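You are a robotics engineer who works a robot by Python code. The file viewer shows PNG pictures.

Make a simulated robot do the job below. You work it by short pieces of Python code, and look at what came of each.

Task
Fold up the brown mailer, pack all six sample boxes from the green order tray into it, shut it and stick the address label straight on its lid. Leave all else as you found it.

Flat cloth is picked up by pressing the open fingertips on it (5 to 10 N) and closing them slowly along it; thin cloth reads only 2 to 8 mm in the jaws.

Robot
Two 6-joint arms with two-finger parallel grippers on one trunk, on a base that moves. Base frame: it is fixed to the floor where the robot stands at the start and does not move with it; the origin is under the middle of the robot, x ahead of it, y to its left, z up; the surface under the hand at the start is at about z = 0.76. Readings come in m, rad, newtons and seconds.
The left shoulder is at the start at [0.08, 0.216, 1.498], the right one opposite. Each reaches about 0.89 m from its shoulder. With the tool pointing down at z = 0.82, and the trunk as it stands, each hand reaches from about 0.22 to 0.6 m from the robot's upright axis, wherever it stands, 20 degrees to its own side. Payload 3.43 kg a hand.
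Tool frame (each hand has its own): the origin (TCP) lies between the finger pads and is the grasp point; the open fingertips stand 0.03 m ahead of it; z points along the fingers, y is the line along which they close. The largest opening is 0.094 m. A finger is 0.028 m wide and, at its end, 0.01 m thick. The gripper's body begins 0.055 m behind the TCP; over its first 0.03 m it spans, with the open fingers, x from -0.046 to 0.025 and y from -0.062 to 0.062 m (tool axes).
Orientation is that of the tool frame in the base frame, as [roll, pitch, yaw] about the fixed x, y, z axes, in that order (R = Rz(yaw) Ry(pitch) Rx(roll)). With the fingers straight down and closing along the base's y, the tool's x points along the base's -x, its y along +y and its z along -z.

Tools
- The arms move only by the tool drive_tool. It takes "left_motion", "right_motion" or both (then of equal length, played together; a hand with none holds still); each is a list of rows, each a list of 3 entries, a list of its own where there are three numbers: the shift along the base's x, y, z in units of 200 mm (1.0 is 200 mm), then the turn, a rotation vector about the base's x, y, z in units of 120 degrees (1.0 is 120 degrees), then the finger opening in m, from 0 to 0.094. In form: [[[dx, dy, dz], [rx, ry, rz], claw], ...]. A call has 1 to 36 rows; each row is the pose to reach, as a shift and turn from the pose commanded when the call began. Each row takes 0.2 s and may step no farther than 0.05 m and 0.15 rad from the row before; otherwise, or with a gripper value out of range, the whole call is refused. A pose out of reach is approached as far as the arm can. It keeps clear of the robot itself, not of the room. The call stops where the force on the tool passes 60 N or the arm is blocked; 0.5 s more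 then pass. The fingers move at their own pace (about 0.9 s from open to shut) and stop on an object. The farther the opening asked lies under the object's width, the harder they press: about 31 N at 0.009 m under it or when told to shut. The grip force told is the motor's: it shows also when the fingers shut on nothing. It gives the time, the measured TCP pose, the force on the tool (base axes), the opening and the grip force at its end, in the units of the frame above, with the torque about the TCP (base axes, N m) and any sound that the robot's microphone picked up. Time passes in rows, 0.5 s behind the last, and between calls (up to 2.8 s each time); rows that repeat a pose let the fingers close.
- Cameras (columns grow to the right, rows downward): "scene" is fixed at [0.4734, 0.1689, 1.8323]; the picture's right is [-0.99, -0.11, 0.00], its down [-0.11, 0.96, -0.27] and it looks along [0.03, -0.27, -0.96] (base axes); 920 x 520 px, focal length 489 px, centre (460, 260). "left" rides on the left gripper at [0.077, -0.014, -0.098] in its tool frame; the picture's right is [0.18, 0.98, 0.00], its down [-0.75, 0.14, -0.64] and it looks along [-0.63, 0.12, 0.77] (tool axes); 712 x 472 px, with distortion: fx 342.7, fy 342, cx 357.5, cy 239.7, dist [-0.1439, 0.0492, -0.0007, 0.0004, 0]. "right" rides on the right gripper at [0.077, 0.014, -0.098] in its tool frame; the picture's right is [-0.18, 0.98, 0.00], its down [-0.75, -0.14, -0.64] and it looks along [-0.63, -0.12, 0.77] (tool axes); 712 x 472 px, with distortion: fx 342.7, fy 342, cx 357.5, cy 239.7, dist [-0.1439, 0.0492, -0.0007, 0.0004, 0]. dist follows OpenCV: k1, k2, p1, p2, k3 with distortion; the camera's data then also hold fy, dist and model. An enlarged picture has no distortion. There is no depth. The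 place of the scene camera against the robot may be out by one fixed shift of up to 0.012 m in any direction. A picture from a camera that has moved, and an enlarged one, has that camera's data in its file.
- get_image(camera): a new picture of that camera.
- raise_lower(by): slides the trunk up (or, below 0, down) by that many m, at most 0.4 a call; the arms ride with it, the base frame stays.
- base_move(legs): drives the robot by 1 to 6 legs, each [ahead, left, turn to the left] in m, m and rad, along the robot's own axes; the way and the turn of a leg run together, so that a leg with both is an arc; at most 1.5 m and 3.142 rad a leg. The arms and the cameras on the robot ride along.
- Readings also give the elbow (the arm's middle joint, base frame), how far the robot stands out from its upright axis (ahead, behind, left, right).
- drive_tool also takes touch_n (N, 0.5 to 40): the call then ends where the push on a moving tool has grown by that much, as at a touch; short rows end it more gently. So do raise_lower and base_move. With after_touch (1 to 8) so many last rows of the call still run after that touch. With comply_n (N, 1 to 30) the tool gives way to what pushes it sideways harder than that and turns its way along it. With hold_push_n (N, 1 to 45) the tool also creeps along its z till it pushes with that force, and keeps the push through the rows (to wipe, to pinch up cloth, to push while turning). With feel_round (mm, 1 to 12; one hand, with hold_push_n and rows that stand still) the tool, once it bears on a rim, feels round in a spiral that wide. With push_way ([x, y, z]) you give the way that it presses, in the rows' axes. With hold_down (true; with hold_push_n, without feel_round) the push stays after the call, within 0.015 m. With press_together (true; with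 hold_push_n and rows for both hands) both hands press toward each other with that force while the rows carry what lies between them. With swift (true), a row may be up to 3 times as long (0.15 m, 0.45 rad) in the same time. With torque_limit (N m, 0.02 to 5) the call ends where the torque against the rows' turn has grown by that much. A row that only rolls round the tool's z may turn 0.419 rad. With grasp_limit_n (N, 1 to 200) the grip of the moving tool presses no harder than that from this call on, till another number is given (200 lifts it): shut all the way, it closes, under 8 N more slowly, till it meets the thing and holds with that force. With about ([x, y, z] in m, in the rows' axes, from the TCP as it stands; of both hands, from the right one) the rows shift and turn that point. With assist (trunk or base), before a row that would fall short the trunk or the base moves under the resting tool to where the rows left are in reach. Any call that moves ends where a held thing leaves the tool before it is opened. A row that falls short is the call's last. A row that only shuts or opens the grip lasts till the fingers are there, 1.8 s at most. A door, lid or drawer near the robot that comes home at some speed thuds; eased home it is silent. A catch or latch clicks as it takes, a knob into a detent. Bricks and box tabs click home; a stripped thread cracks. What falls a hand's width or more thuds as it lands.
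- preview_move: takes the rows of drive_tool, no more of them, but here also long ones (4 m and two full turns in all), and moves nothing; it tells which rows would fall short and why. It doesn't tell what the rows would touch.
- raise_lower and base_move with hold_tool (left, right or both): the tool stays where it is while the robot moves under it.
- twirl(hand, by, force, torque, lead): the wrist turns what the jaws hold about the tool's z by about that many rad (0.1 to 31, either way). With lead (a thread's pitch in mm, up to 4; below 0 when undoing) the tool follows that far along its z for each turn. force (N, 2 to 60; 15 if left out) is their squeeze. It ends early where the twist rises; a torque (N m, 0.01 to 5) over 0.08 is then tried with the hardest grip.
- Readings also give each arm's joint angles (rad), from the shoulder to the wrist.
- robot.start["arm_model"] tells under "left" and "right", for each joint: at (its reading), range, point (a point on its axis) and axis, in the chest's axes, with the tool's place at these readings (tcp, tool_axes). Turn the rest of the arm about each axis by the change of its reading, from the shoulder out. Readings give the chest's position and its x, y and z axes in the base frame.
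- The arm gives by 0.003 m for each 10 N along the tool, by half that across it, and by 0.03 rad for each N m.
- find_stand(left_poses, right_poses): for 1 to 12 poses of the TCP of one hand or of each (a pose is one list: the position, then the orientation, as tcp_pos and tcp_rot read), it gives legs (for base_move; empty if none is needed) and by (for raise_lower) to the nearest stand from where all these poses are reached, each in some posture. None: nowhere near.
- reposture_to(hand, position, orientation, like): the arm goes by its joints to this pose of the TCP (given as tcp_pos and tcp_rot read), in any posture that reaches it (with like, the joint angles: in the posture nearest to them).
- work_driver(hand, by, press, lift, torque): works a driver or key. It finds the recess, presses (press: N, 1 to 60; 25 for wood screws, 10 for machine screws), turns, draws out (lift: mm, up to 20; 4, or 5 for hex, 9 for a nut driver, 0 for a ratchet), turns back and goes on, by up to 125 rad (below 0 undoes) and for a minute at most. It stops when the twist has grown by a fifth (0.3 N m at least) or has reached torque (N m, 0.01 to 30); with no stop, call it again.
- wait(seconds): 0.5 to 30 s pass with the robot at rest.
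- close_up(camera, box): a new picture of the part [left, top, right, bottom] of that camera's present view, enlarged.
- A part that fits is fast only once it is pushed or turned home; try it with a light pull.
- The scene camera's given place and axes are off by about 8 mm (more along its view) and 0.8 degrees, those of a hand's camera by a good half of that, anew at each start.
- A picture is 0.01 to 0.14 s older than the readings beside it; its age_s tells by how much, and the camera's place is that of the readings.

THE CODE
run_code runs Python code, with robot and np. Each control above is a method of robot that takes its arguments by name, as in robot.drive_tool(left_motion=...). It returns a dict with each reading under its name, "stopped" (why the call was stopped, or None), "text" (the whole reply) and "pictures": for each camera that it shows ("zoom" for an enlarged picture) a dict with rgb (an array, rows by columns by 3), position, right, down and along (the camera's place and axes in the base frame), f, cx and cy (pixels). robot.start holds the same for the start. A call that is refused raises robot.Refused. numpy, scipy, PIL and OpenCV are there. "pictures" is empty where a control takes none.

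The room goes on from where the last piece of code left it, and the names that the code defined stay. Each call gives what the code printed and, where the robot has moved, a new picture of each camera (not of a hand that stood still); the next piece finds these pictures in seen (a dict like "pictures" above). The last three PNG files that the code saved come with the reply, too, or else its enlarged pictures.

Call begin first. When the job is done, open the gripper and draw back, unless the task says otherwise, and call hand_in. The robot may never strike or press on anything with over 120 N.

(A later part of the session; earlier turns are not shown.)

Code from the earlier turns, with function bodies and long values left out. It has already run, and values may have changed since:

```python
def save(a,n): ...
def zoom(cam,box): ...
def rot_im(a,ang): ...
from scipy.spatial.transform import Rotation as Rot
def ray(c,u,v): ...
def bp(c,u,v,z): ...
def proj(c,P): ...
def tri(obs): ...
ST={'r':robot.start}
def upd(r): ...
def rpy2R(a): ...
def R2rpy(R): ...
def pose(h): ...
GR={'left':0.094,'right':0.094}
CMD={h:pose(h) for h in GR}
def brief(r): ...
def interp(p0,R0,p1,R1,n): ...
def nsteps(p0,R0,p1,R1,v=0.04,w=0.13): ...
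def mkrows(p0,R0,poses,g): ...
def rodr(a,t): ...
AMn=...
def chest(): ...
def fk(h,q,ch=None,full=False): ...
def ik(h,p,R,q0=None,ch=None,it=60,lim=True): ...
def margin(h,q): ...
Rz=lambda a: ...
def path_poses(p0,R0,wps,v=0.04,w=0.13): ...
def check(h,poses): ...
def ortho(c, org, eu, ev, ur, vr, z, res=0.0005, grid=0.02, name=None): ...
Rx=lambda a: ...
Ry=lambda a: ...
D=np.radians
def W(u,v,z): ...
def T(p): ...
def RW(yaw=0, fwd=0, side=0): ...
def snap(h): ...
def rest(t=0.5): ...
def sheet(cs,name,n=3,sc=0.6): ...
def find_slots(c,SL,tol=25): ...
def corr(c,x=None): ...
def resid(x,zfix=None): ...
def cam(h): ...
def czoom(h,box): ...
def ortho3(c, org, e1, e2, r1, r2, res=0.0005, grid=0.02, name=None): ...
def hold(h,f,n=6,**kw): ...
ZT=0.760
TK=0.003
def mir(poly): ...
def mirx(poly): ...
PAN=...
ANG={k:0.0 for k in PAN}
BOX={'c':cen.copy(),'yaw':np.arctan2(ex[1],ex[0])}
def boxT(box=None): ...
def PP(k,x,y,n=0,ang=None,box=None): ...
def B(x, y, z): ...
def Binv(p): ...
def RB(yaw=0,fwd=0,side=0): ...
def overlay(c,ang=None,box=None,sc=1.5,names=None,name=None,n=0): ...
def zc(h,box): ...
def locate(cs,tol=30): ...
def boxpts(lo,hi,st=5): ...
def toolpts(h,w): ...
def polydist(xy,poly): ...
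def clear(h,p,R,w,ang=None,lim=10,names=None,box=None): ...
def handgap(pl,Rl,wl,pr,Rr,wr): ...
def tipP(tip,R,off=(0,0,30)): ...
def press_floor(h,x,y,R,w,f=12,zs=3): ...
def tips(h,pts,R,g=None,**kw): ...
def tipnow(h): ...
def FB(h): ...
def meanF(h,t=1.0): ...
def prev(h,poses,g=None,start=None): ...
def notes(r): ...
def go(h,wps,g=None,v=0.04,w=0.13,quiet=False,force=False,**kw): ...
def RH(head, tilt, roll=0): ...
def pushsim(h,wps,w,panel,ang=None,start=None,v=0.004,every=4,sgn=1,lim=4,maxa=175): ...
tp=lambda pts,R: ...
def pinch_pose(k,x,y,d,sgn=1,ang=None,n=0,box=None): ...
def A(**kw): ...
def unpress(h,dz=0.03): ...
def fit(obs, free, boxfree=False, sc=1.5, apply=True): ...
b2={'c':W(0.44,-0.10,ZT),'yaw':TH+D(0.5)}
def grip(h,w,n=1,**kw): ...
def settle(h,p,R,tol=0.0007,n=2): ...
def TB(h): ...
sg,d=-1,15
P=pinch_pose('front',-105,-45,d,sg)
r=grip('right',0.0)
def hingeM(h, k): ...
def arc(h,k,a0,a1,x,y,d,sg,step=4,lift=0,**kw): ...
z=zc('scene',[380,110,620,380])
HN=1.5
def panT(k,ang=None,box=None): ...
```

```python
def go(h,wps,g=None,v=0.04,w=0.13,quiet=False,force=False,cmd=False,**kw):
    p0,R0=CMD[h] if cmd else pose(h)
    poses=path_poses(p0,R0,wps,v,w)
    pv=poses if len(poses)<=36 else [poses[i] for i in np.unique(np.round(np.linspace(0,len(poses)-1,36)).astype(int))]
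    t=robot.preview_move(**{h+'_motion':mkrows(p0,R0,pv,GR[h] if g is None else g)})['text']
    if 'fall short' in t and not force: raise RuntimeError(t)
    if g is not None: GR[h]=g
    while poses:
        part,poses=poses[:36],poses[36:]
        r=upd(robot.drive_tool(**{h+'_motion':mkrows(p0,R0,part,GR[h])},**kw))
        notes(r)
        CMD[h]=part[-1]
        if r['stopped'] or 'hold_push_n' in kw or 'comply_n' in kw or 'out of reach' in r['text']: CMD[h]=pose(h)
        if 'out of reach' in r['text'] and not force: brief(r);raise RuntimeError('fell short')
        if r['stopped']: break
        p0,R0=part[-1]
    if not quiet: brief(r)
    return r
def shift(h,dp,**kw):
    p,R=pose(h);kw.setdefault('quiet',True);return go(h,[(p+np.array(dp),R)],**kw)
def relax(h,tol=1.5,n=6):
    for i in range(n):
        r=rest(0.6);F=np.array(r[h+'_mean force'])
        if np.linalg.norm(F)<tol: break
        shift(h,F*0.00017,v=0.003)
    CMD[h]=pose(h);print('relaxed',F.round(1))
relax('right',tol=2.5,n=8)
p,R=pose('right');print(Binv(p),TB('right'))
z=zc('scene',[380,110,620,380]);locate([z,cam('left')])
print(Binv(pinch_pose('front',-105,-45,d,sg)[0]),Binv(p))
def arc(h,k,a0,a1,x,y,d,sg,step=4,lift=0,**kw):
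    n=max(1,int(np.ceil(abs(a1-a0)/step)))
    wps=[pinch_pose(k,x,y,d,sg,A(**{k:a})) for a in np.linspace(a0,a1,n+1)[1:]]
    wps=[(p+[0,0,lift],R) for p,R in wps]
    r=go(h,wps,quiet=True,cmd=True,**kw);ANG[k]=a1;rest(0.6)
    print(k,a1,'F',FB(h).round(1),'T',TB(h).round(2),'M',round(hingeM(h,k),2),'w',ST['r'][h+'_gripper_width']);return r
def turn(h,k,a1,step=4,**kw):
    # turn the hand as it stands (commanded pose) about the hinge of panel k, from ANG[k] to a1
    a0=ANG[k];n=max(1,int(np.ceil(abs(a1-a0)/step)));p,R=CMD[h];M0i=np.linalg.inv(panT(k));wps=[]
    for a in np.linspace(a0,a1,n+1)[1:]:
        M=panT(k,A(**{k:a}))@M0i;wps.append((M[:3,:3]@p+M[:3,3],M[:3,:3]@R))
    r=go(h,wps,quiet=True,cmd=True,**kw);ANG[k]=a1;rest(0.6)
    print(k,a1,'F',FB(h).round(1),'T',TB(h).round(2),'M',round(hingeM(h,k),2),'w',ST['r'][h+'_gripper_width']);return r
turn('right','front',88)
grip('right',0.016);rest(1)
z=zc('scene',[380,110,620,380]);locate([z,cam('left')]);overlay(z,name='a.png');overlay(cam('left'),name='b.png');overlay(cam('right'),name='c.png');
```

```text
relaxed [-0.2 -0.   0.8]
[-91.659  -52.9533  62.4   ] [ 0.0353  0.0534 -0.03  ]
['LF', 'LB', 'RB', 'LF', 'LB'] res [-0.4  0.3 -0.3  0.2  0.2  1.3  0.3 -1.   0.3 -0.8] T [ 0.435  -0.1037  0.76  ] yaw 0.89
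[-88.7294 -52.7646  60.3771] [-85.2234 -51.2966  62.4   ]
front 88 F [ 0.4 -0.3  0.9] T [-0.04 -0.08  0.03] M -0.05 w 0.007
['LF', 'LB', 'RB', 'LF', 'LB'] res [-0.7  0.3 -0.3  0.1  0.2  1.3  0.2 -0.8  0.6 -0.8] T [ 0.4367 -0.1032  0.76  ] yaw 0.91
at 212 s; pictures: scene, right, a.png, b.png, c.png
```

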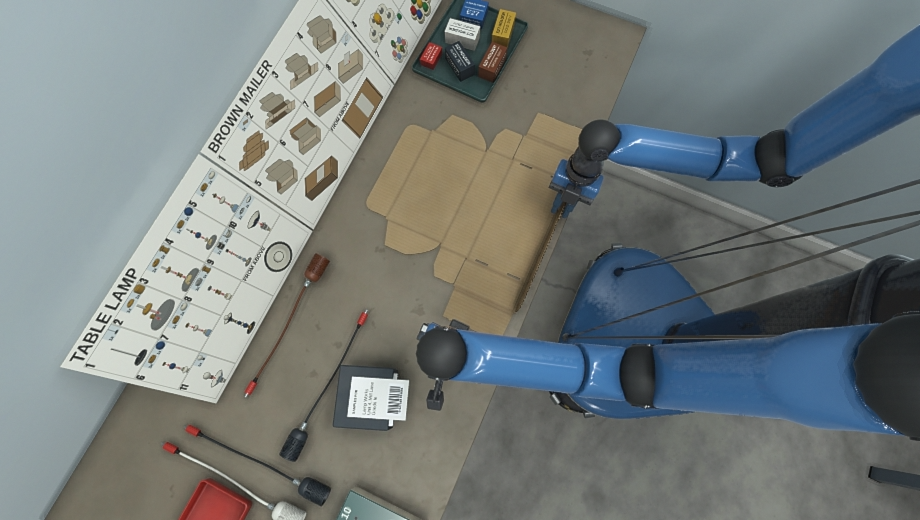

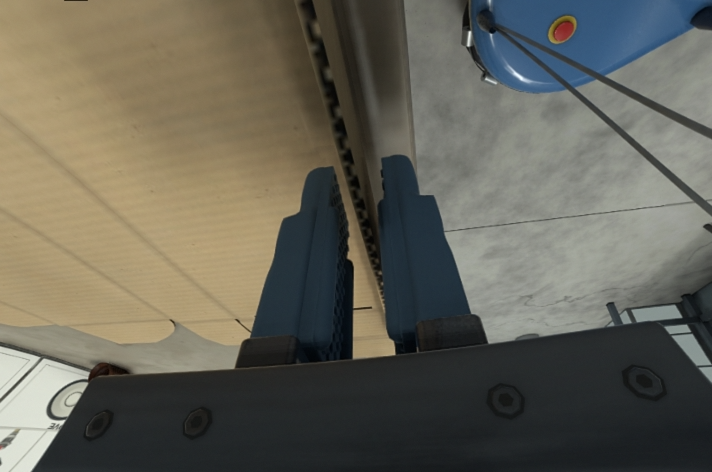

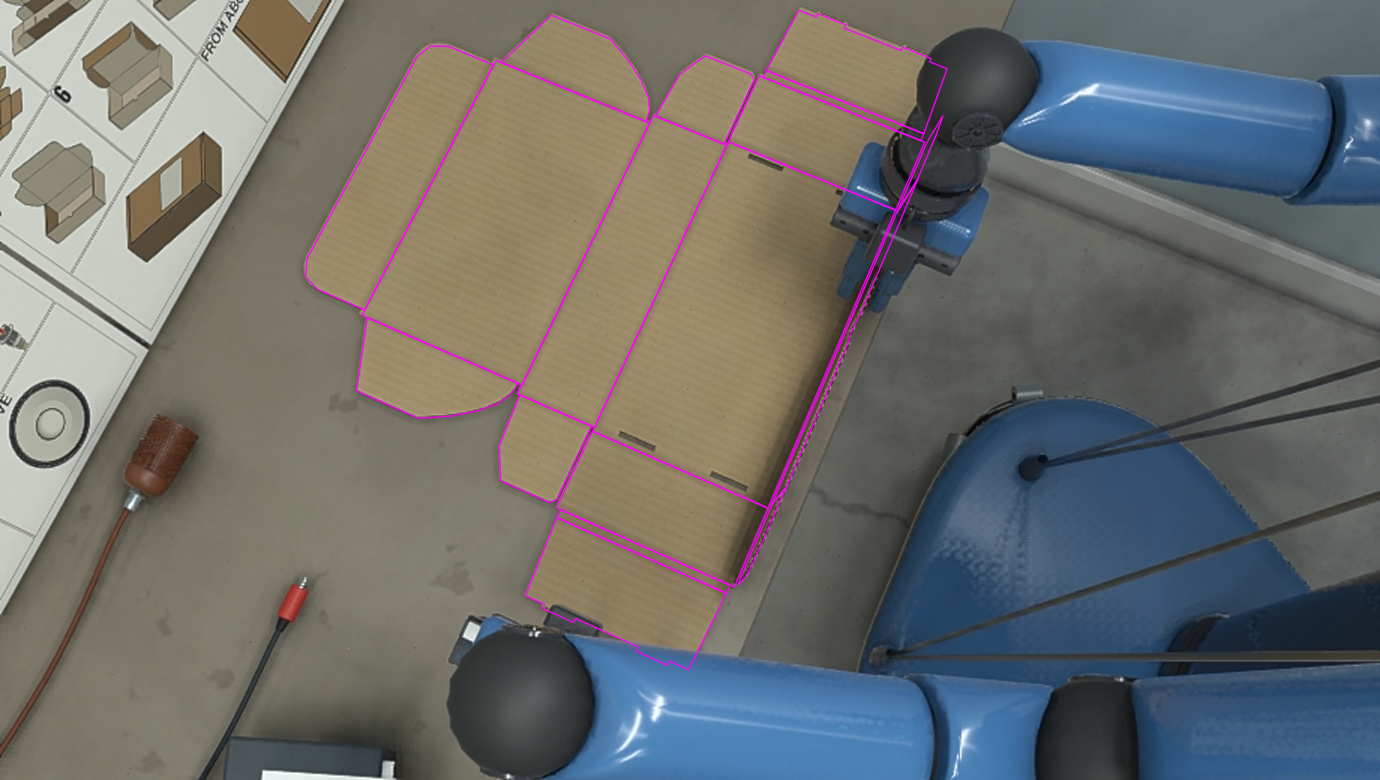

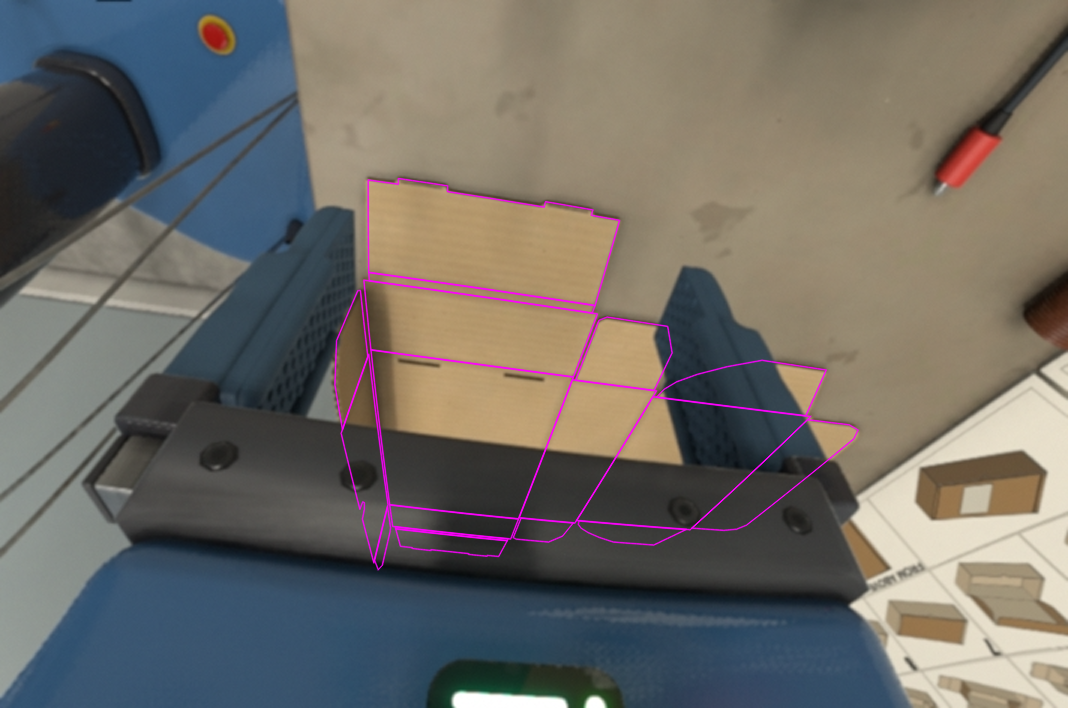

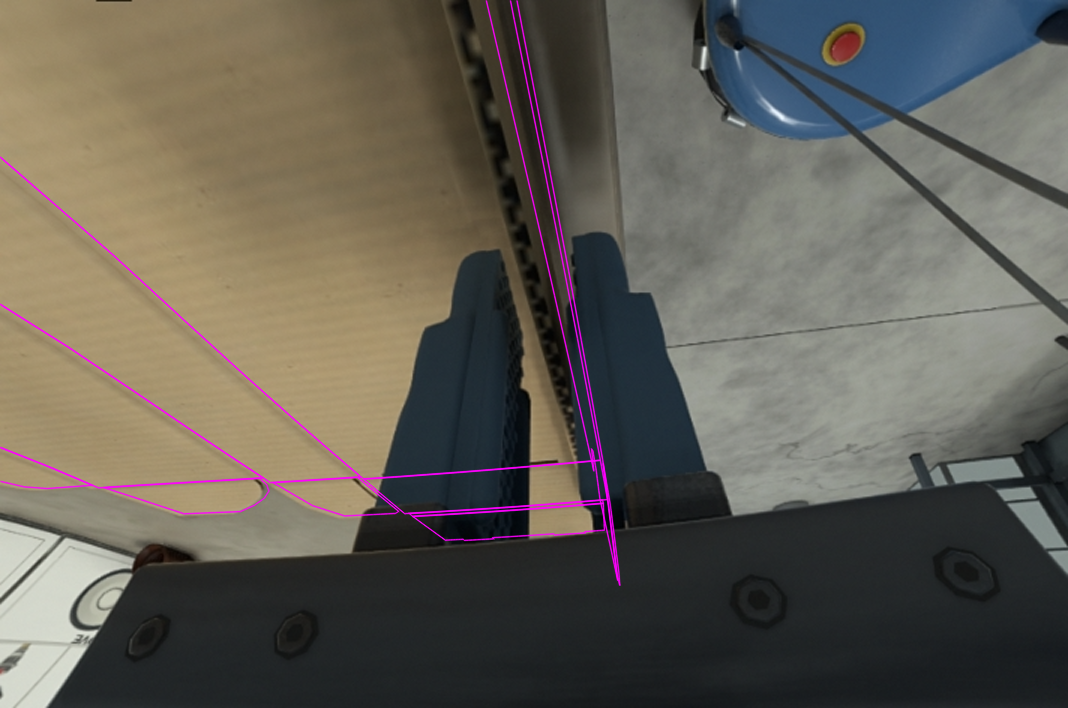

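```python
ANG['front']=87
def fork_pose(k,x,y,d,inc,w,s=25,sgn=1,ang=None,box=None,n=-1.5):
    # lower finger's pad touches the point (x,y) of panel k from its outer side, s mm behind the finger tip
    M=panT(k,ang,box)[:3,:3];c,s_=np.cos(D(inc)),np.sin(D(inc))
    ez=M@np.array([c*np.cos(D(d)),c*np.sin(D(d)),-s_]);en=M@np.array([s_*np.cos(D(d)),s_*np.sin(D(d)),c])
    R=np.c_[np.cross(sgn*en,ez),sgn*en,ez]
    return PP(k,x,y,n,ang,box)-ez*(0.030-s/1000)+en*w/2,R
def ikall(h,p,R,ch=None,n=12,seed=0):
    rng=np.random.default_rng(seed);rg=AMn[h]['rng'];out=[]
    for i in range(n):
        q0=np.array([rng.uniform(-1,1),0.3,0,1.3,rng.uniform(-2.5,2.5),rng.choice([-1.2,1.2]),rng.uniform(-2.8,2.8)])
        q,e=ik(h,p,R,q0,ch)
        if e<5e-4 and not any(np.abs(q-o).max()<0.05 for o in out): out.append(q)
    return out
def chk(h,wps,ch=None,q0=None,show=True):
    q=np.array(q0 if q0 is not None else ST['r'][h+'_joint angles']);p,R=fk(h,q,ch);res=[]
    for p1,R1 in wps:
        emax=0;mm=9
        for pp,RR in interp(p,R,p1,R1,nsteps(p,R,p1,R1)):
            q,e=ik(h,pp,RR,q,ch,it=25);emax=max(emax,e);mm=min(mm,margin(h,q))
        p,R=p1,R1;res.append((emax,mm,q.copy()))
        if show: print('   ',round(emax,4),round(mm,2),q.round(2))
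    return res
def CH(du=0,dv=0,dz=0,dyaw=0):
    cp,cR=chest();return cp+W(du,dv,dz),Rz(D(dyaw))@cR
for sgn in (1,-1):
    wps=[fork_pose('dustL',230,186,-65,35,0.05,25,sgn,A(back=a)) for a in (5,15)]+[fork_pose('dustL',230,186,dd,inc,0.05,35,sgn,A(back=a)) for a,dd,inc in ((35,-80,28),(60,-95,20),(80,-110,15),(105,-120,12))]
    for ch in (CH(0,0,-0.08),CH(0.05,0,-0.08)):
        print(sgn);chk('left',wps,ch)
```

```text
1
    0.1126 0.0 [ 0.19  0.9   0.    0.11  1.18 -1.02 -3.  ]
    0.2124 0.0 [ 0.2   0.96  0.    0.03  1.36 -1.01 -3.  ]
    0.3341 0.0 [ 0.25  1.16  0.    0.03  1.48 -1.31 -3.  ]
    0.8511 0.0 [ 0.28  2.16  0.    0.03  1.57 -1.62 -3.  ]
    0.8337 0.0 [ 0.31  2.16  0.    0.03  1.54 -1.62 -3.  ]
    0.8934 0.0 [ 0.36  2.16  0.    0.03  1.52 -1.62 -3.  ]
1
    0.0842 0.0 [ 0.21  0.58  0.    0.69  1.06 -1.18 -3.  ]
    0.096 0.0 [ 0.22  0.45  0.    0.96  1.11 -1.17 -3.  ]
    0.2078 0.0 [ 0.26  0.42  0.    1.04  1.29 -1.37 -3.  ]
    0.3052 0.0 [ 0.31  0.32  0.    1.27  1.33 -1.61 -3.  ]
    0.3725 0.0 [ 0.33  0.2   0.    1.56  1.21 -1.74 -3.  ]
    0.4777 0.0 [ 0.39 -0.05  0.    1.85  1.15 -1.68 -3.  ]
-1
    0.0211 0.0 [ 0.19  0.79  0.    0.33  1.1  -1.08 -0.32]
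    1.0844 0.0 [ 0.18  2.16  0.    0.03  1.49 -2.01 -3.  ]
    1.2398 0.0 [ 0.14  2.16  0.    0.03  2.4  -1.83 -3.  ]
    1.1256 0.0 [ 0.25  2.16  0.    0.03  2.11 -1.41 -3.  ]
    1.0403 0.0 [ 0.31  2.16  0.    0.03  1.19 -1.84 -3.  ]
    1.0474 0.0 [ 0.35  2.16  0.    0.03  1.95 -1.17 -3.  ]
-1
    0.0 0.09 [ 0.21  0.59  0.    0.69  1.06 -1.18 -0.2 ]
    0.0 0.81 [ 0.22  0.45  0.    0.96  1.11 -1.17 -0.24]
    0.0 0.63 [ 0.26  0.42  0.    1.04  1.29 -1.37 -0.69]
    0.0 0.39 [ 0.31  0.32  0.    1.27  1.33 -1.61 -1.08]
    0.0 0.26 [ 0.33  0.2   0.    1.56  1.21 -1.74 -1.35]
    0.0 0.28 [ 0.39 -0.05  0.    1.85  1.15 -1.68 -1.77]
at 212 s; pictures: none, as the robot has not moved
```

```python
grip('right',0.024)
p,R=pose('right');go('right',[(p-R[:,2]*0.06,R)],v=0.015,quiet=True)
Rv=RH(60,30,60)
go('right',[(tipP(B(-75,-90,100),RH(50,28,40)),RH(50,28,40))],quiet=True)
go('left',[(tipP(B(60,270,110),RH(-60,40,-30)),RH(-60,40,-30))],quiet=True)
r=upd(robot.base_move(legs=[[0.05,0,0]],hold_tool='both'));notes(r)
r=upd(robot.raise_lower(by=-0.08,hold_tool='both'));notes(r);rest(1);brief(ST['r']);print(T(ST['r']['chest position']))
z=zc('scene',[380,110,620,380]);locate([z,cam('left')]);overlay(z,name='a.png');overlay(cam('left'),name='b.png');overlay(cam('right'),name='c.png');
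```

```text
t=220.7 stopped=None
 l p=[0.5151 0.0219 0.8918] rpy=[2.748 0.592 1.142] F=[ 0.2 -0.6  0. ] w=0.0940 gf=0.2
 r p=[ 0.2708 -0.3092  0.8874] rpy=[-2.812  0.37  -1.82 ] F=[ 1.2 -0.2 -0.6] w=0.0236 gf=0.0
[-0.0063 -0.1     1.3191]
['LF', 'LB', 'RF', 'RB', 'LF', 'LB'] res [-0.4  0.1  0.2 -0.2  0.5  1.1  0.2  1.1 -0.5 -1.1 -0.1 -1. ] T [ 0.4369 -0.1033  0.76  ] yaw 0.83
at 221 s; pictures: scene, right, left, a.png, b.png, c.png
```

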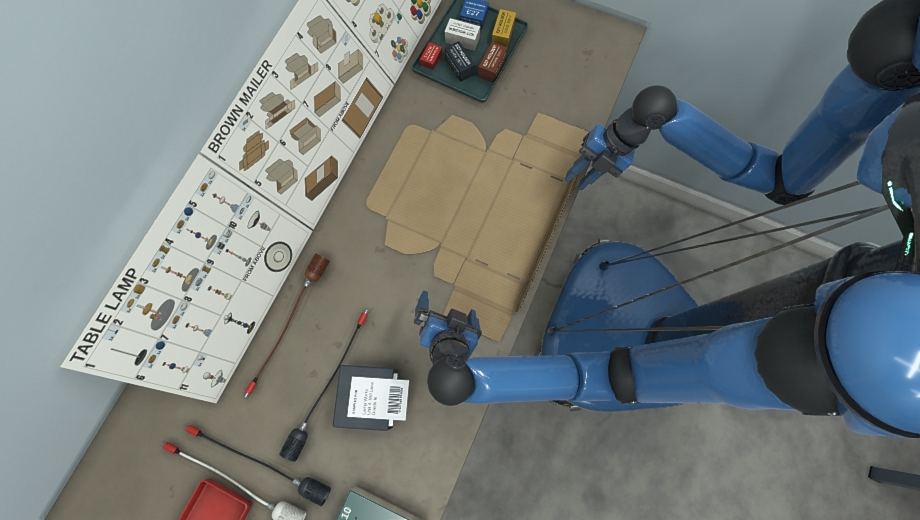

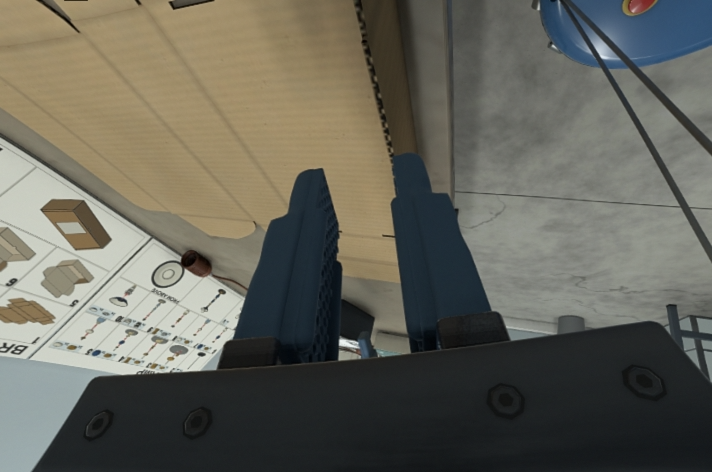

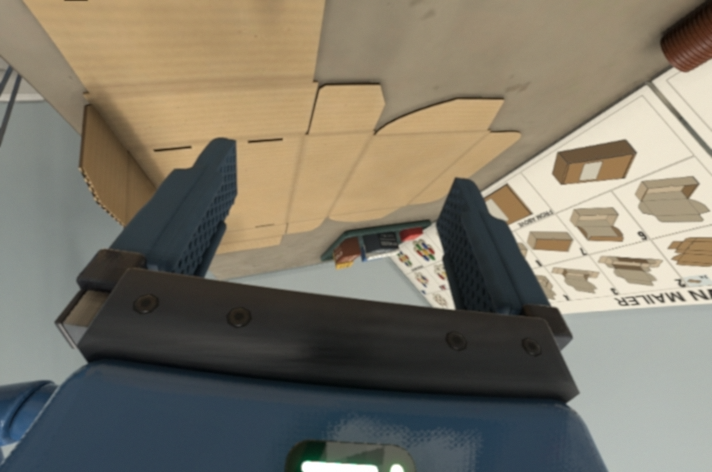

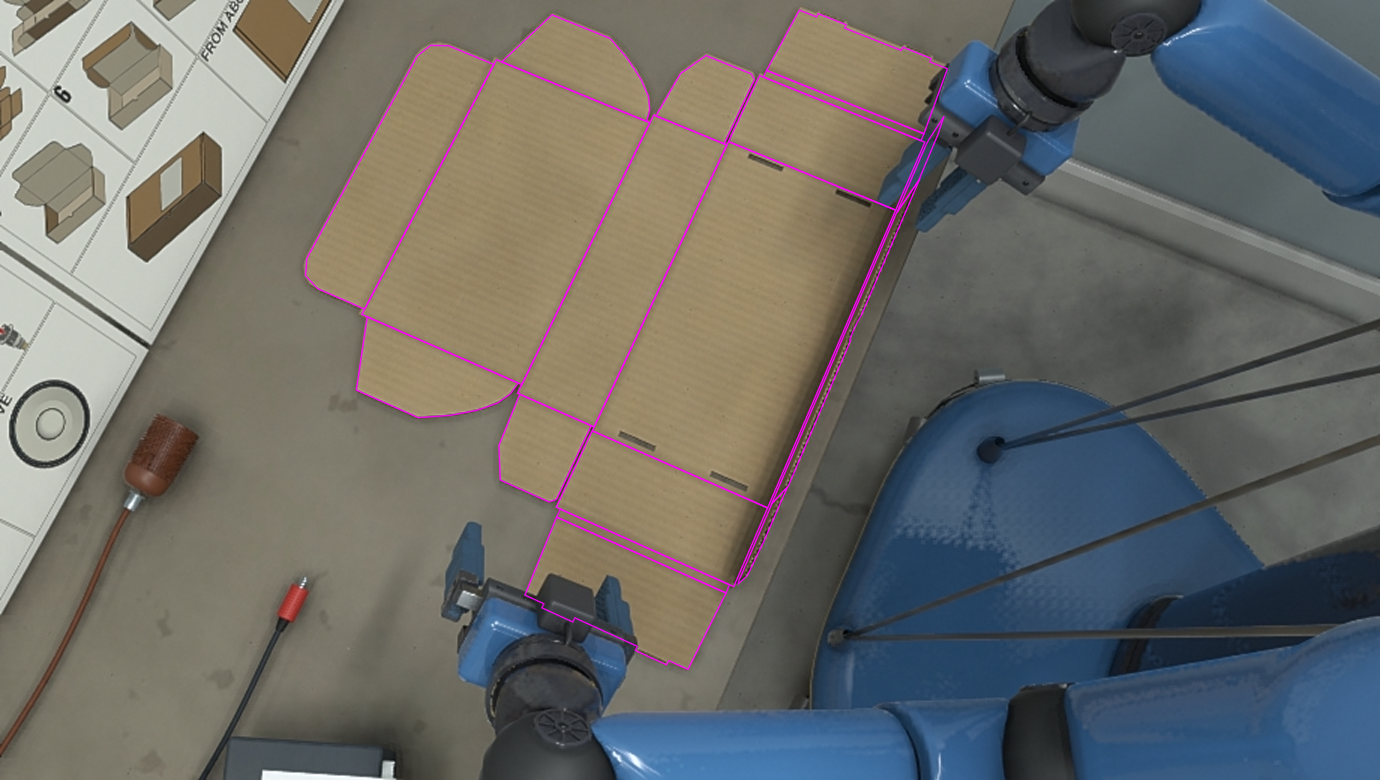

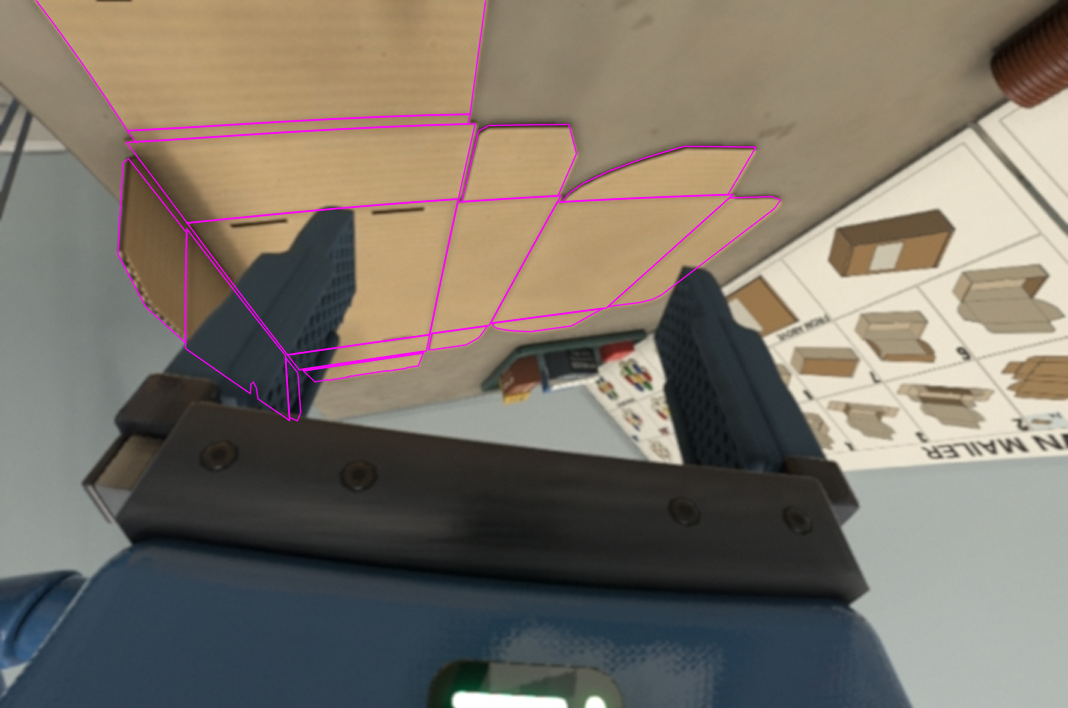

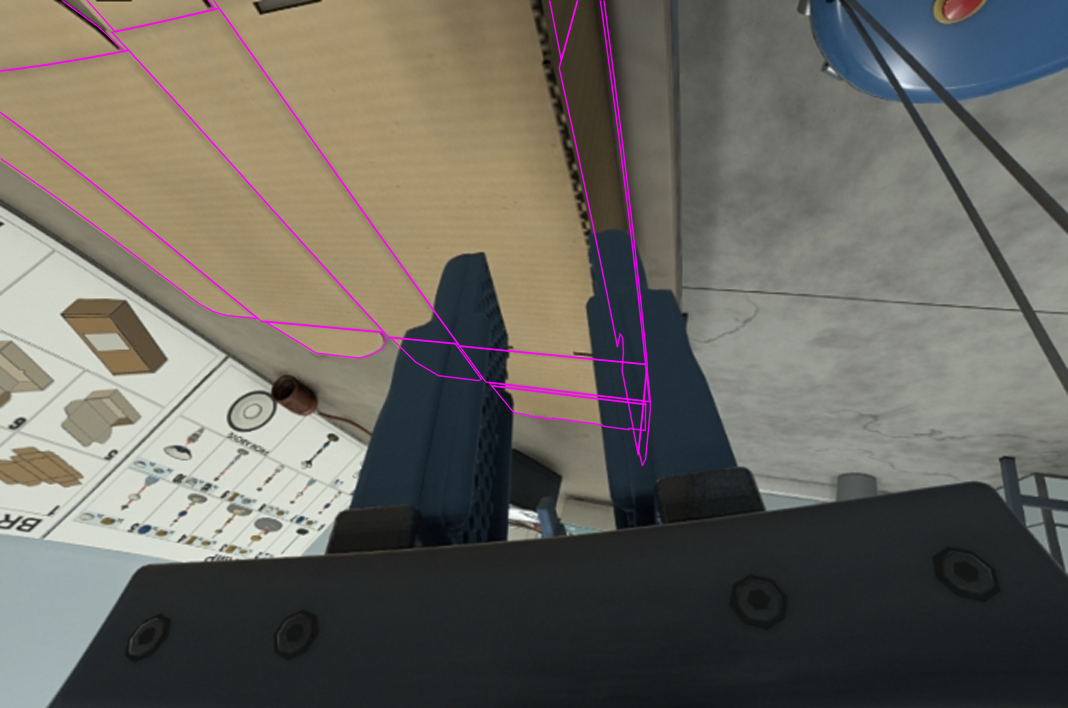

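```python
def pinch(h,k,x,y,d,sg,w=0.022,back=55,close=0.0,**kw):
    P=pinch_pose(k,x,y,d,sg)
    go(h,[(P[0]-P[1][:,2]*back/1000,P[1])],g=w,quiet=True);settle(h,P[0]-P[1][:,2]*back/1000,P[1],tol=0.002)
    r=go(h,[P],v=0.012,quiet=True);settle(h,*P)
    r=grip(h,close,**kw);rest(0.6);CMD[h]=pose(h);print('pinched w',r[h+'_gripper_width'],'F',FB(h).round(1),Binv(pose(h)[0]).round(1),Binv(P[0]).round(1))
def rotabout(h,pt,axis,deg,dz=0,step=3,**kw):
    p,R=CMD[h];n=max(1,int(np.ceil(abs(deg)/step)));wps=[]
    for f in np.linspace(0,1,n+1)[1:]:
        Q=rodr(np.array(axis,float),D(deg*f));wps.append((pt+Q@(p-pt)+[0,0,dz*f],Q@R))
    r=go(h,wps,quiet=True,cmd=True,**kw);rest(0.6);print('F',FB(h).round(1),'T',TB(h).round(2));return r
BX=lambda:Rz(BOX['yaw'])[:,0];BY=lambda:Rz(BOX['yaw'])[:,1]
pinch('right','front',-105,-45,15,-1)
PIN0=CMD['right']
rotabout('right',B(-77,0,1),BY(),-20,dz=0.001)
# tilted box model
BOX['pitch']=0;BOX['roll']=0
def boxT(box=None):
    b=box or BOX;M=np.eye(4);M[:3,:3]=Rz(b['yaw']);M[:3,3]=[b['c'][0],b['c'][1],ZT+TK/2]
    if b.get('X') is not None: M=M@b['X']
    return M
def tiltX(pt,axis,deg,dz=0):
    M=np.eye(4);M[:3,:3]=rodr(np.array(axis,float),D(deg));pt=np.array(pt)/1000;M[:3,3]=pt-M[:3,:3]@pt+[0,0,dz/1000];return M
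bt=dict(BOX,X=tiltX([-77,0,0],[0,1,0],-13))
overlay(cam('left'),A(back=-3),bt,name='b.png');overlay(zc('scene',[380,110,620,380]),A(back=-3),bt,name='a.png');
```

```text
pinched w 0.0073 F [0.4 0.  0.7] [-79.2 -53.9  62.1] [-79.6 -52.8  61.8]
F [-0.1 -0.4  0. ] T [-0.05  0.07 -0.03]
at 229 s; pictures: scene, right, b.png, a.png
```

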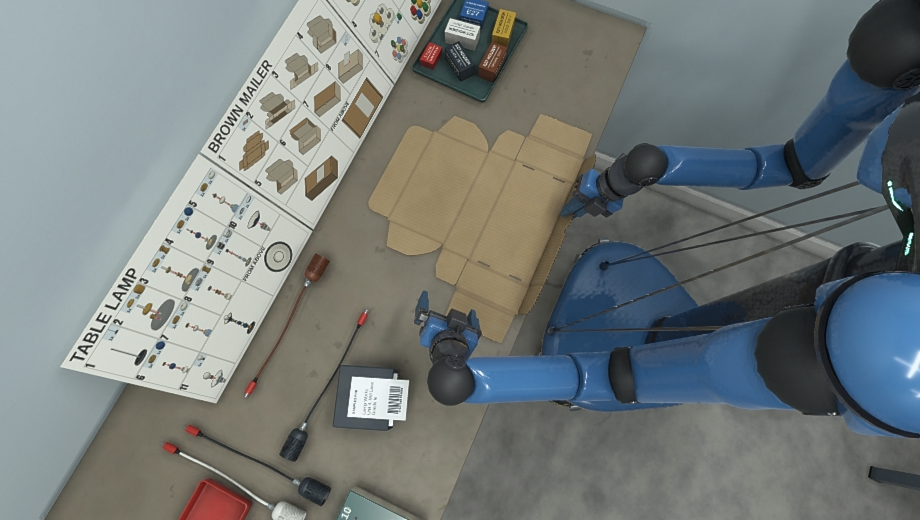

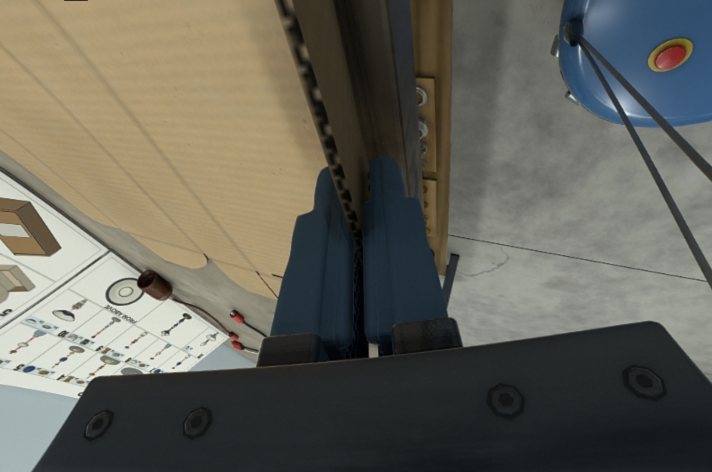

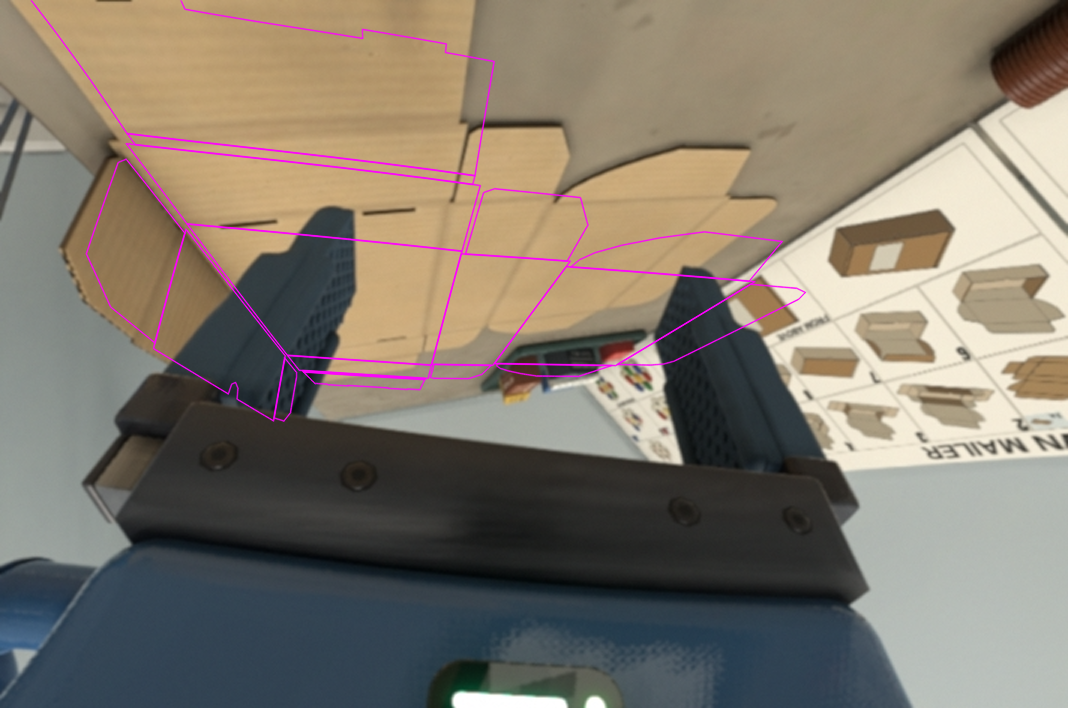

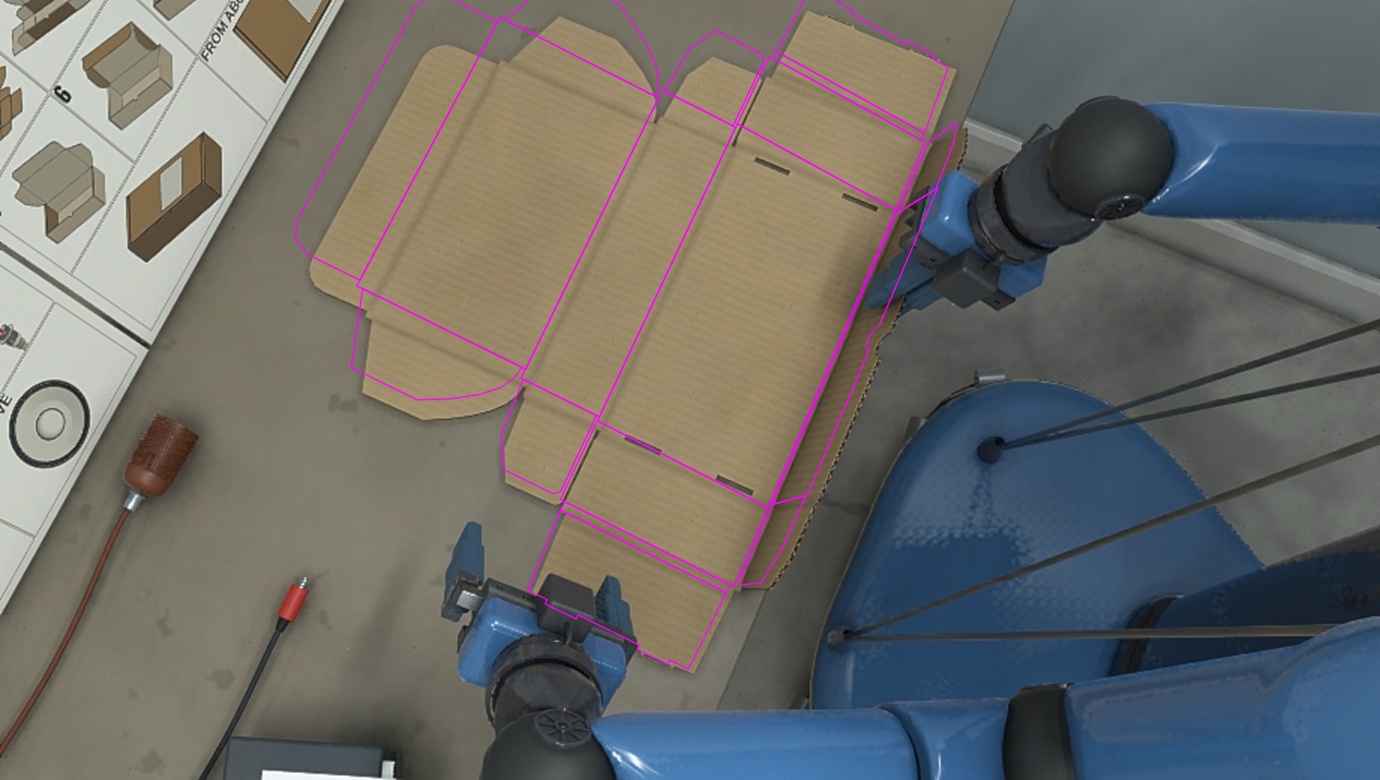

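```python
rotabout('right',B(-77,0,1),BY(),14,dz=-0.0007)
PIN1=CMD['right']
rotabout('right',B(0,-282,0),BX(),7,step=1.2)
bt=dict(BOX,X=tiltX([0,-282,0],[1,0,0],7))
overlay(cam('left'),A(back=-3),bt,name='b.png');overlay(zc('scene',[380,110,620,380]),A(back=-3),bt,name='a.png');
```

```text
F [-0.1  0.5  0.8] T [0.07 0.01 0.05]
F [-0.3 -0.1 -0.6] T [-0.13 -0.01  0.  ]
at 233 s; pictures: scene, right, b.png, a.png
```

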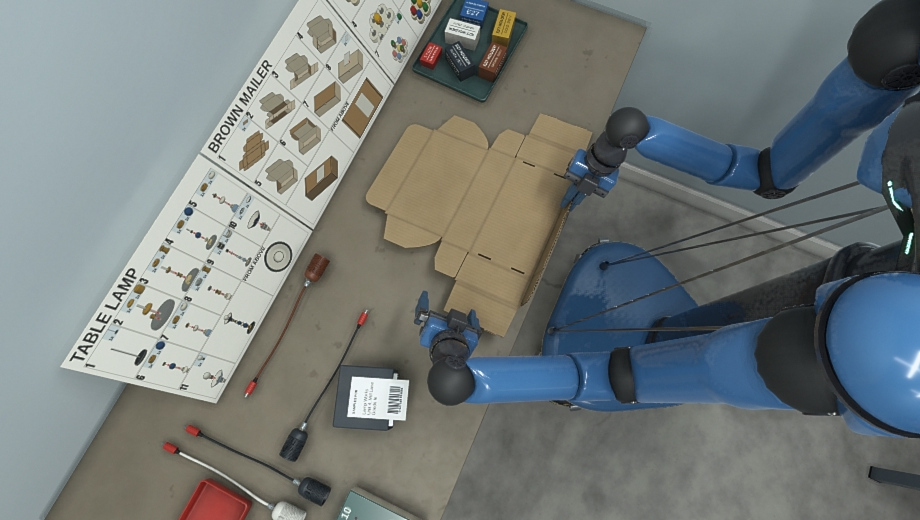

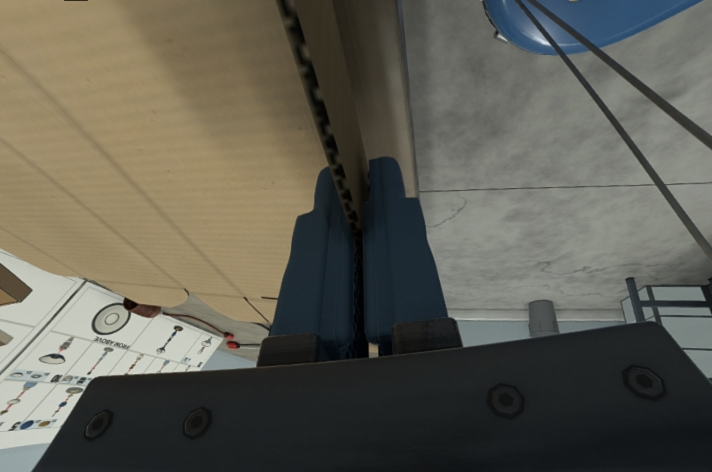

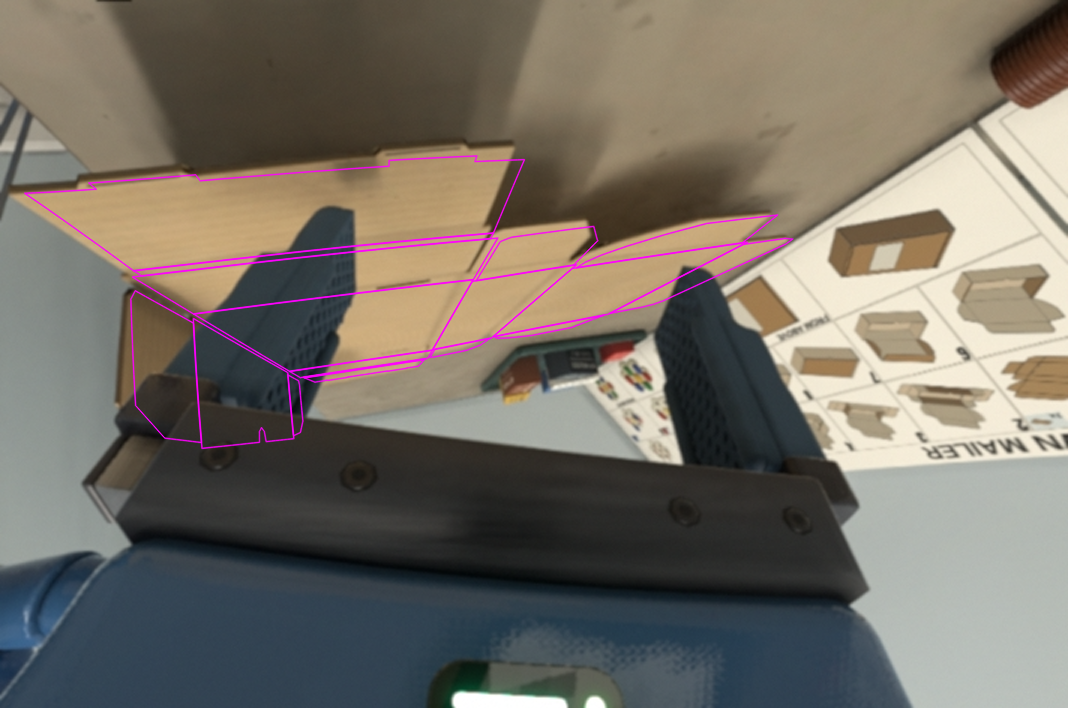

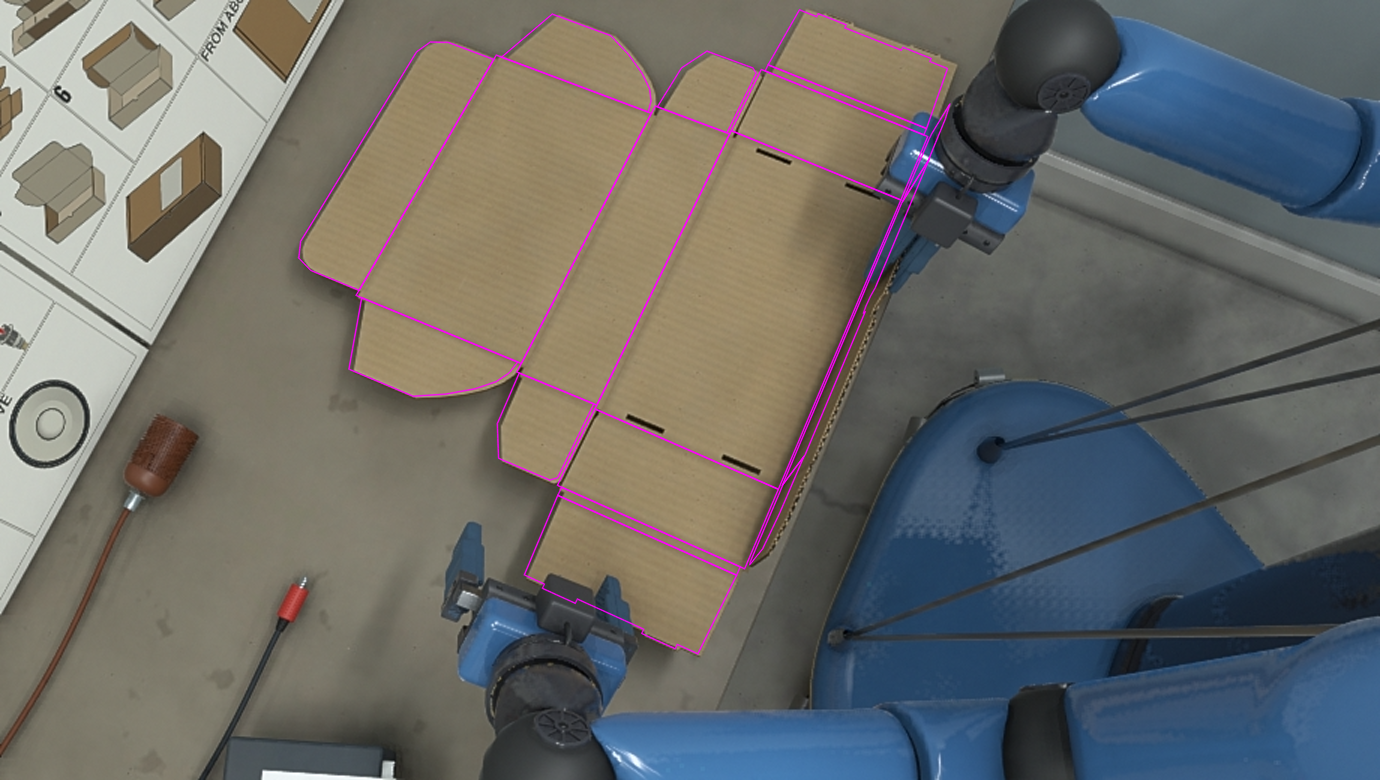

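```python
def pathclear(h,wps,w,ang=None,box=None,start=None,lim=8,v=0.01):
    p0,R0=start or pose(h);worst={}
    for p,R in path_poses(p0,R0,wps,v,0.08):
        for k,d_ in clear(h,p,R,w,ang,lim,box=box).items(): worst[k]=min(worst.get(k,99),d_)
    return worst
aa=A(back=-2.5)
print(Binv(PP('dustL',230,186,0,aa,bt)))
pf,Rf=fork_pose('dustL',230,186,-65,28,0.05,32,-1,aa,bt,n=-7)
out=Rz(BOX['yaw'])@np.array([-np.cos(D(65)),np.sin(D(65)),0])
wps=[(pf+out*0.07+[0,0,0.06],Rf),(pf+out*0.06,Rf),(pf,Rf)]
print(pathclear('left',wps,0.05,aa,bt,lim=15),prev('left',wps,0.05),[Binv(p).round() for p,_ in wps])
```

```text
[229.787  183.3354  51.8257]
{'f-/dustL': 13.0, 'f+/dustL': 1.9} every row is in reach [array([207., 233., 124.]), array([211., 224.,  64.]), array([236., 169.,  64.])]
at 233 s; pictures: scene
```

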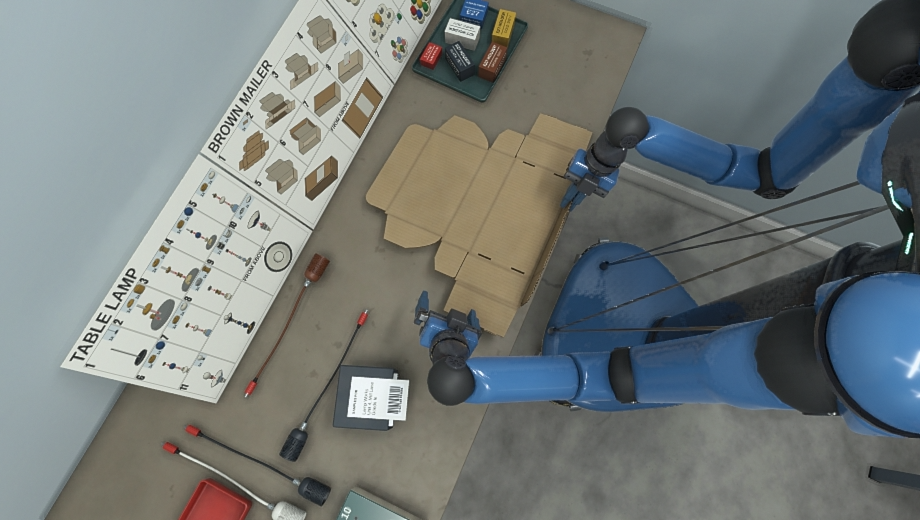

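```python
GR['left']=0.05
go('left',wps[:2],quiet=True);settle('left',*wps[1])
c1=cam('left');overlay(c1,aa,bt,name='a.png')
go('left',[wps[2]],v=0.012);overlay(cam('left'),aa,bt,name='b.png');
```

```text
t=239.3 stopped=None
 l p=[ 0.6571 -0.1475  0.8252] rpy=[-2.191  0.012 -3.011] F=[-0.6  0.8 -0.6] w=0.0499 gf=0.3
 r p=[ 0.2794 -0.2714  0.8485] rpy=[-2.97   0.386 -1.844] F=[-1.1 -0.3  0.1] w=0.0069 gf=30.5
at 239 s; pictures: scene, left, a.png, b.png
```

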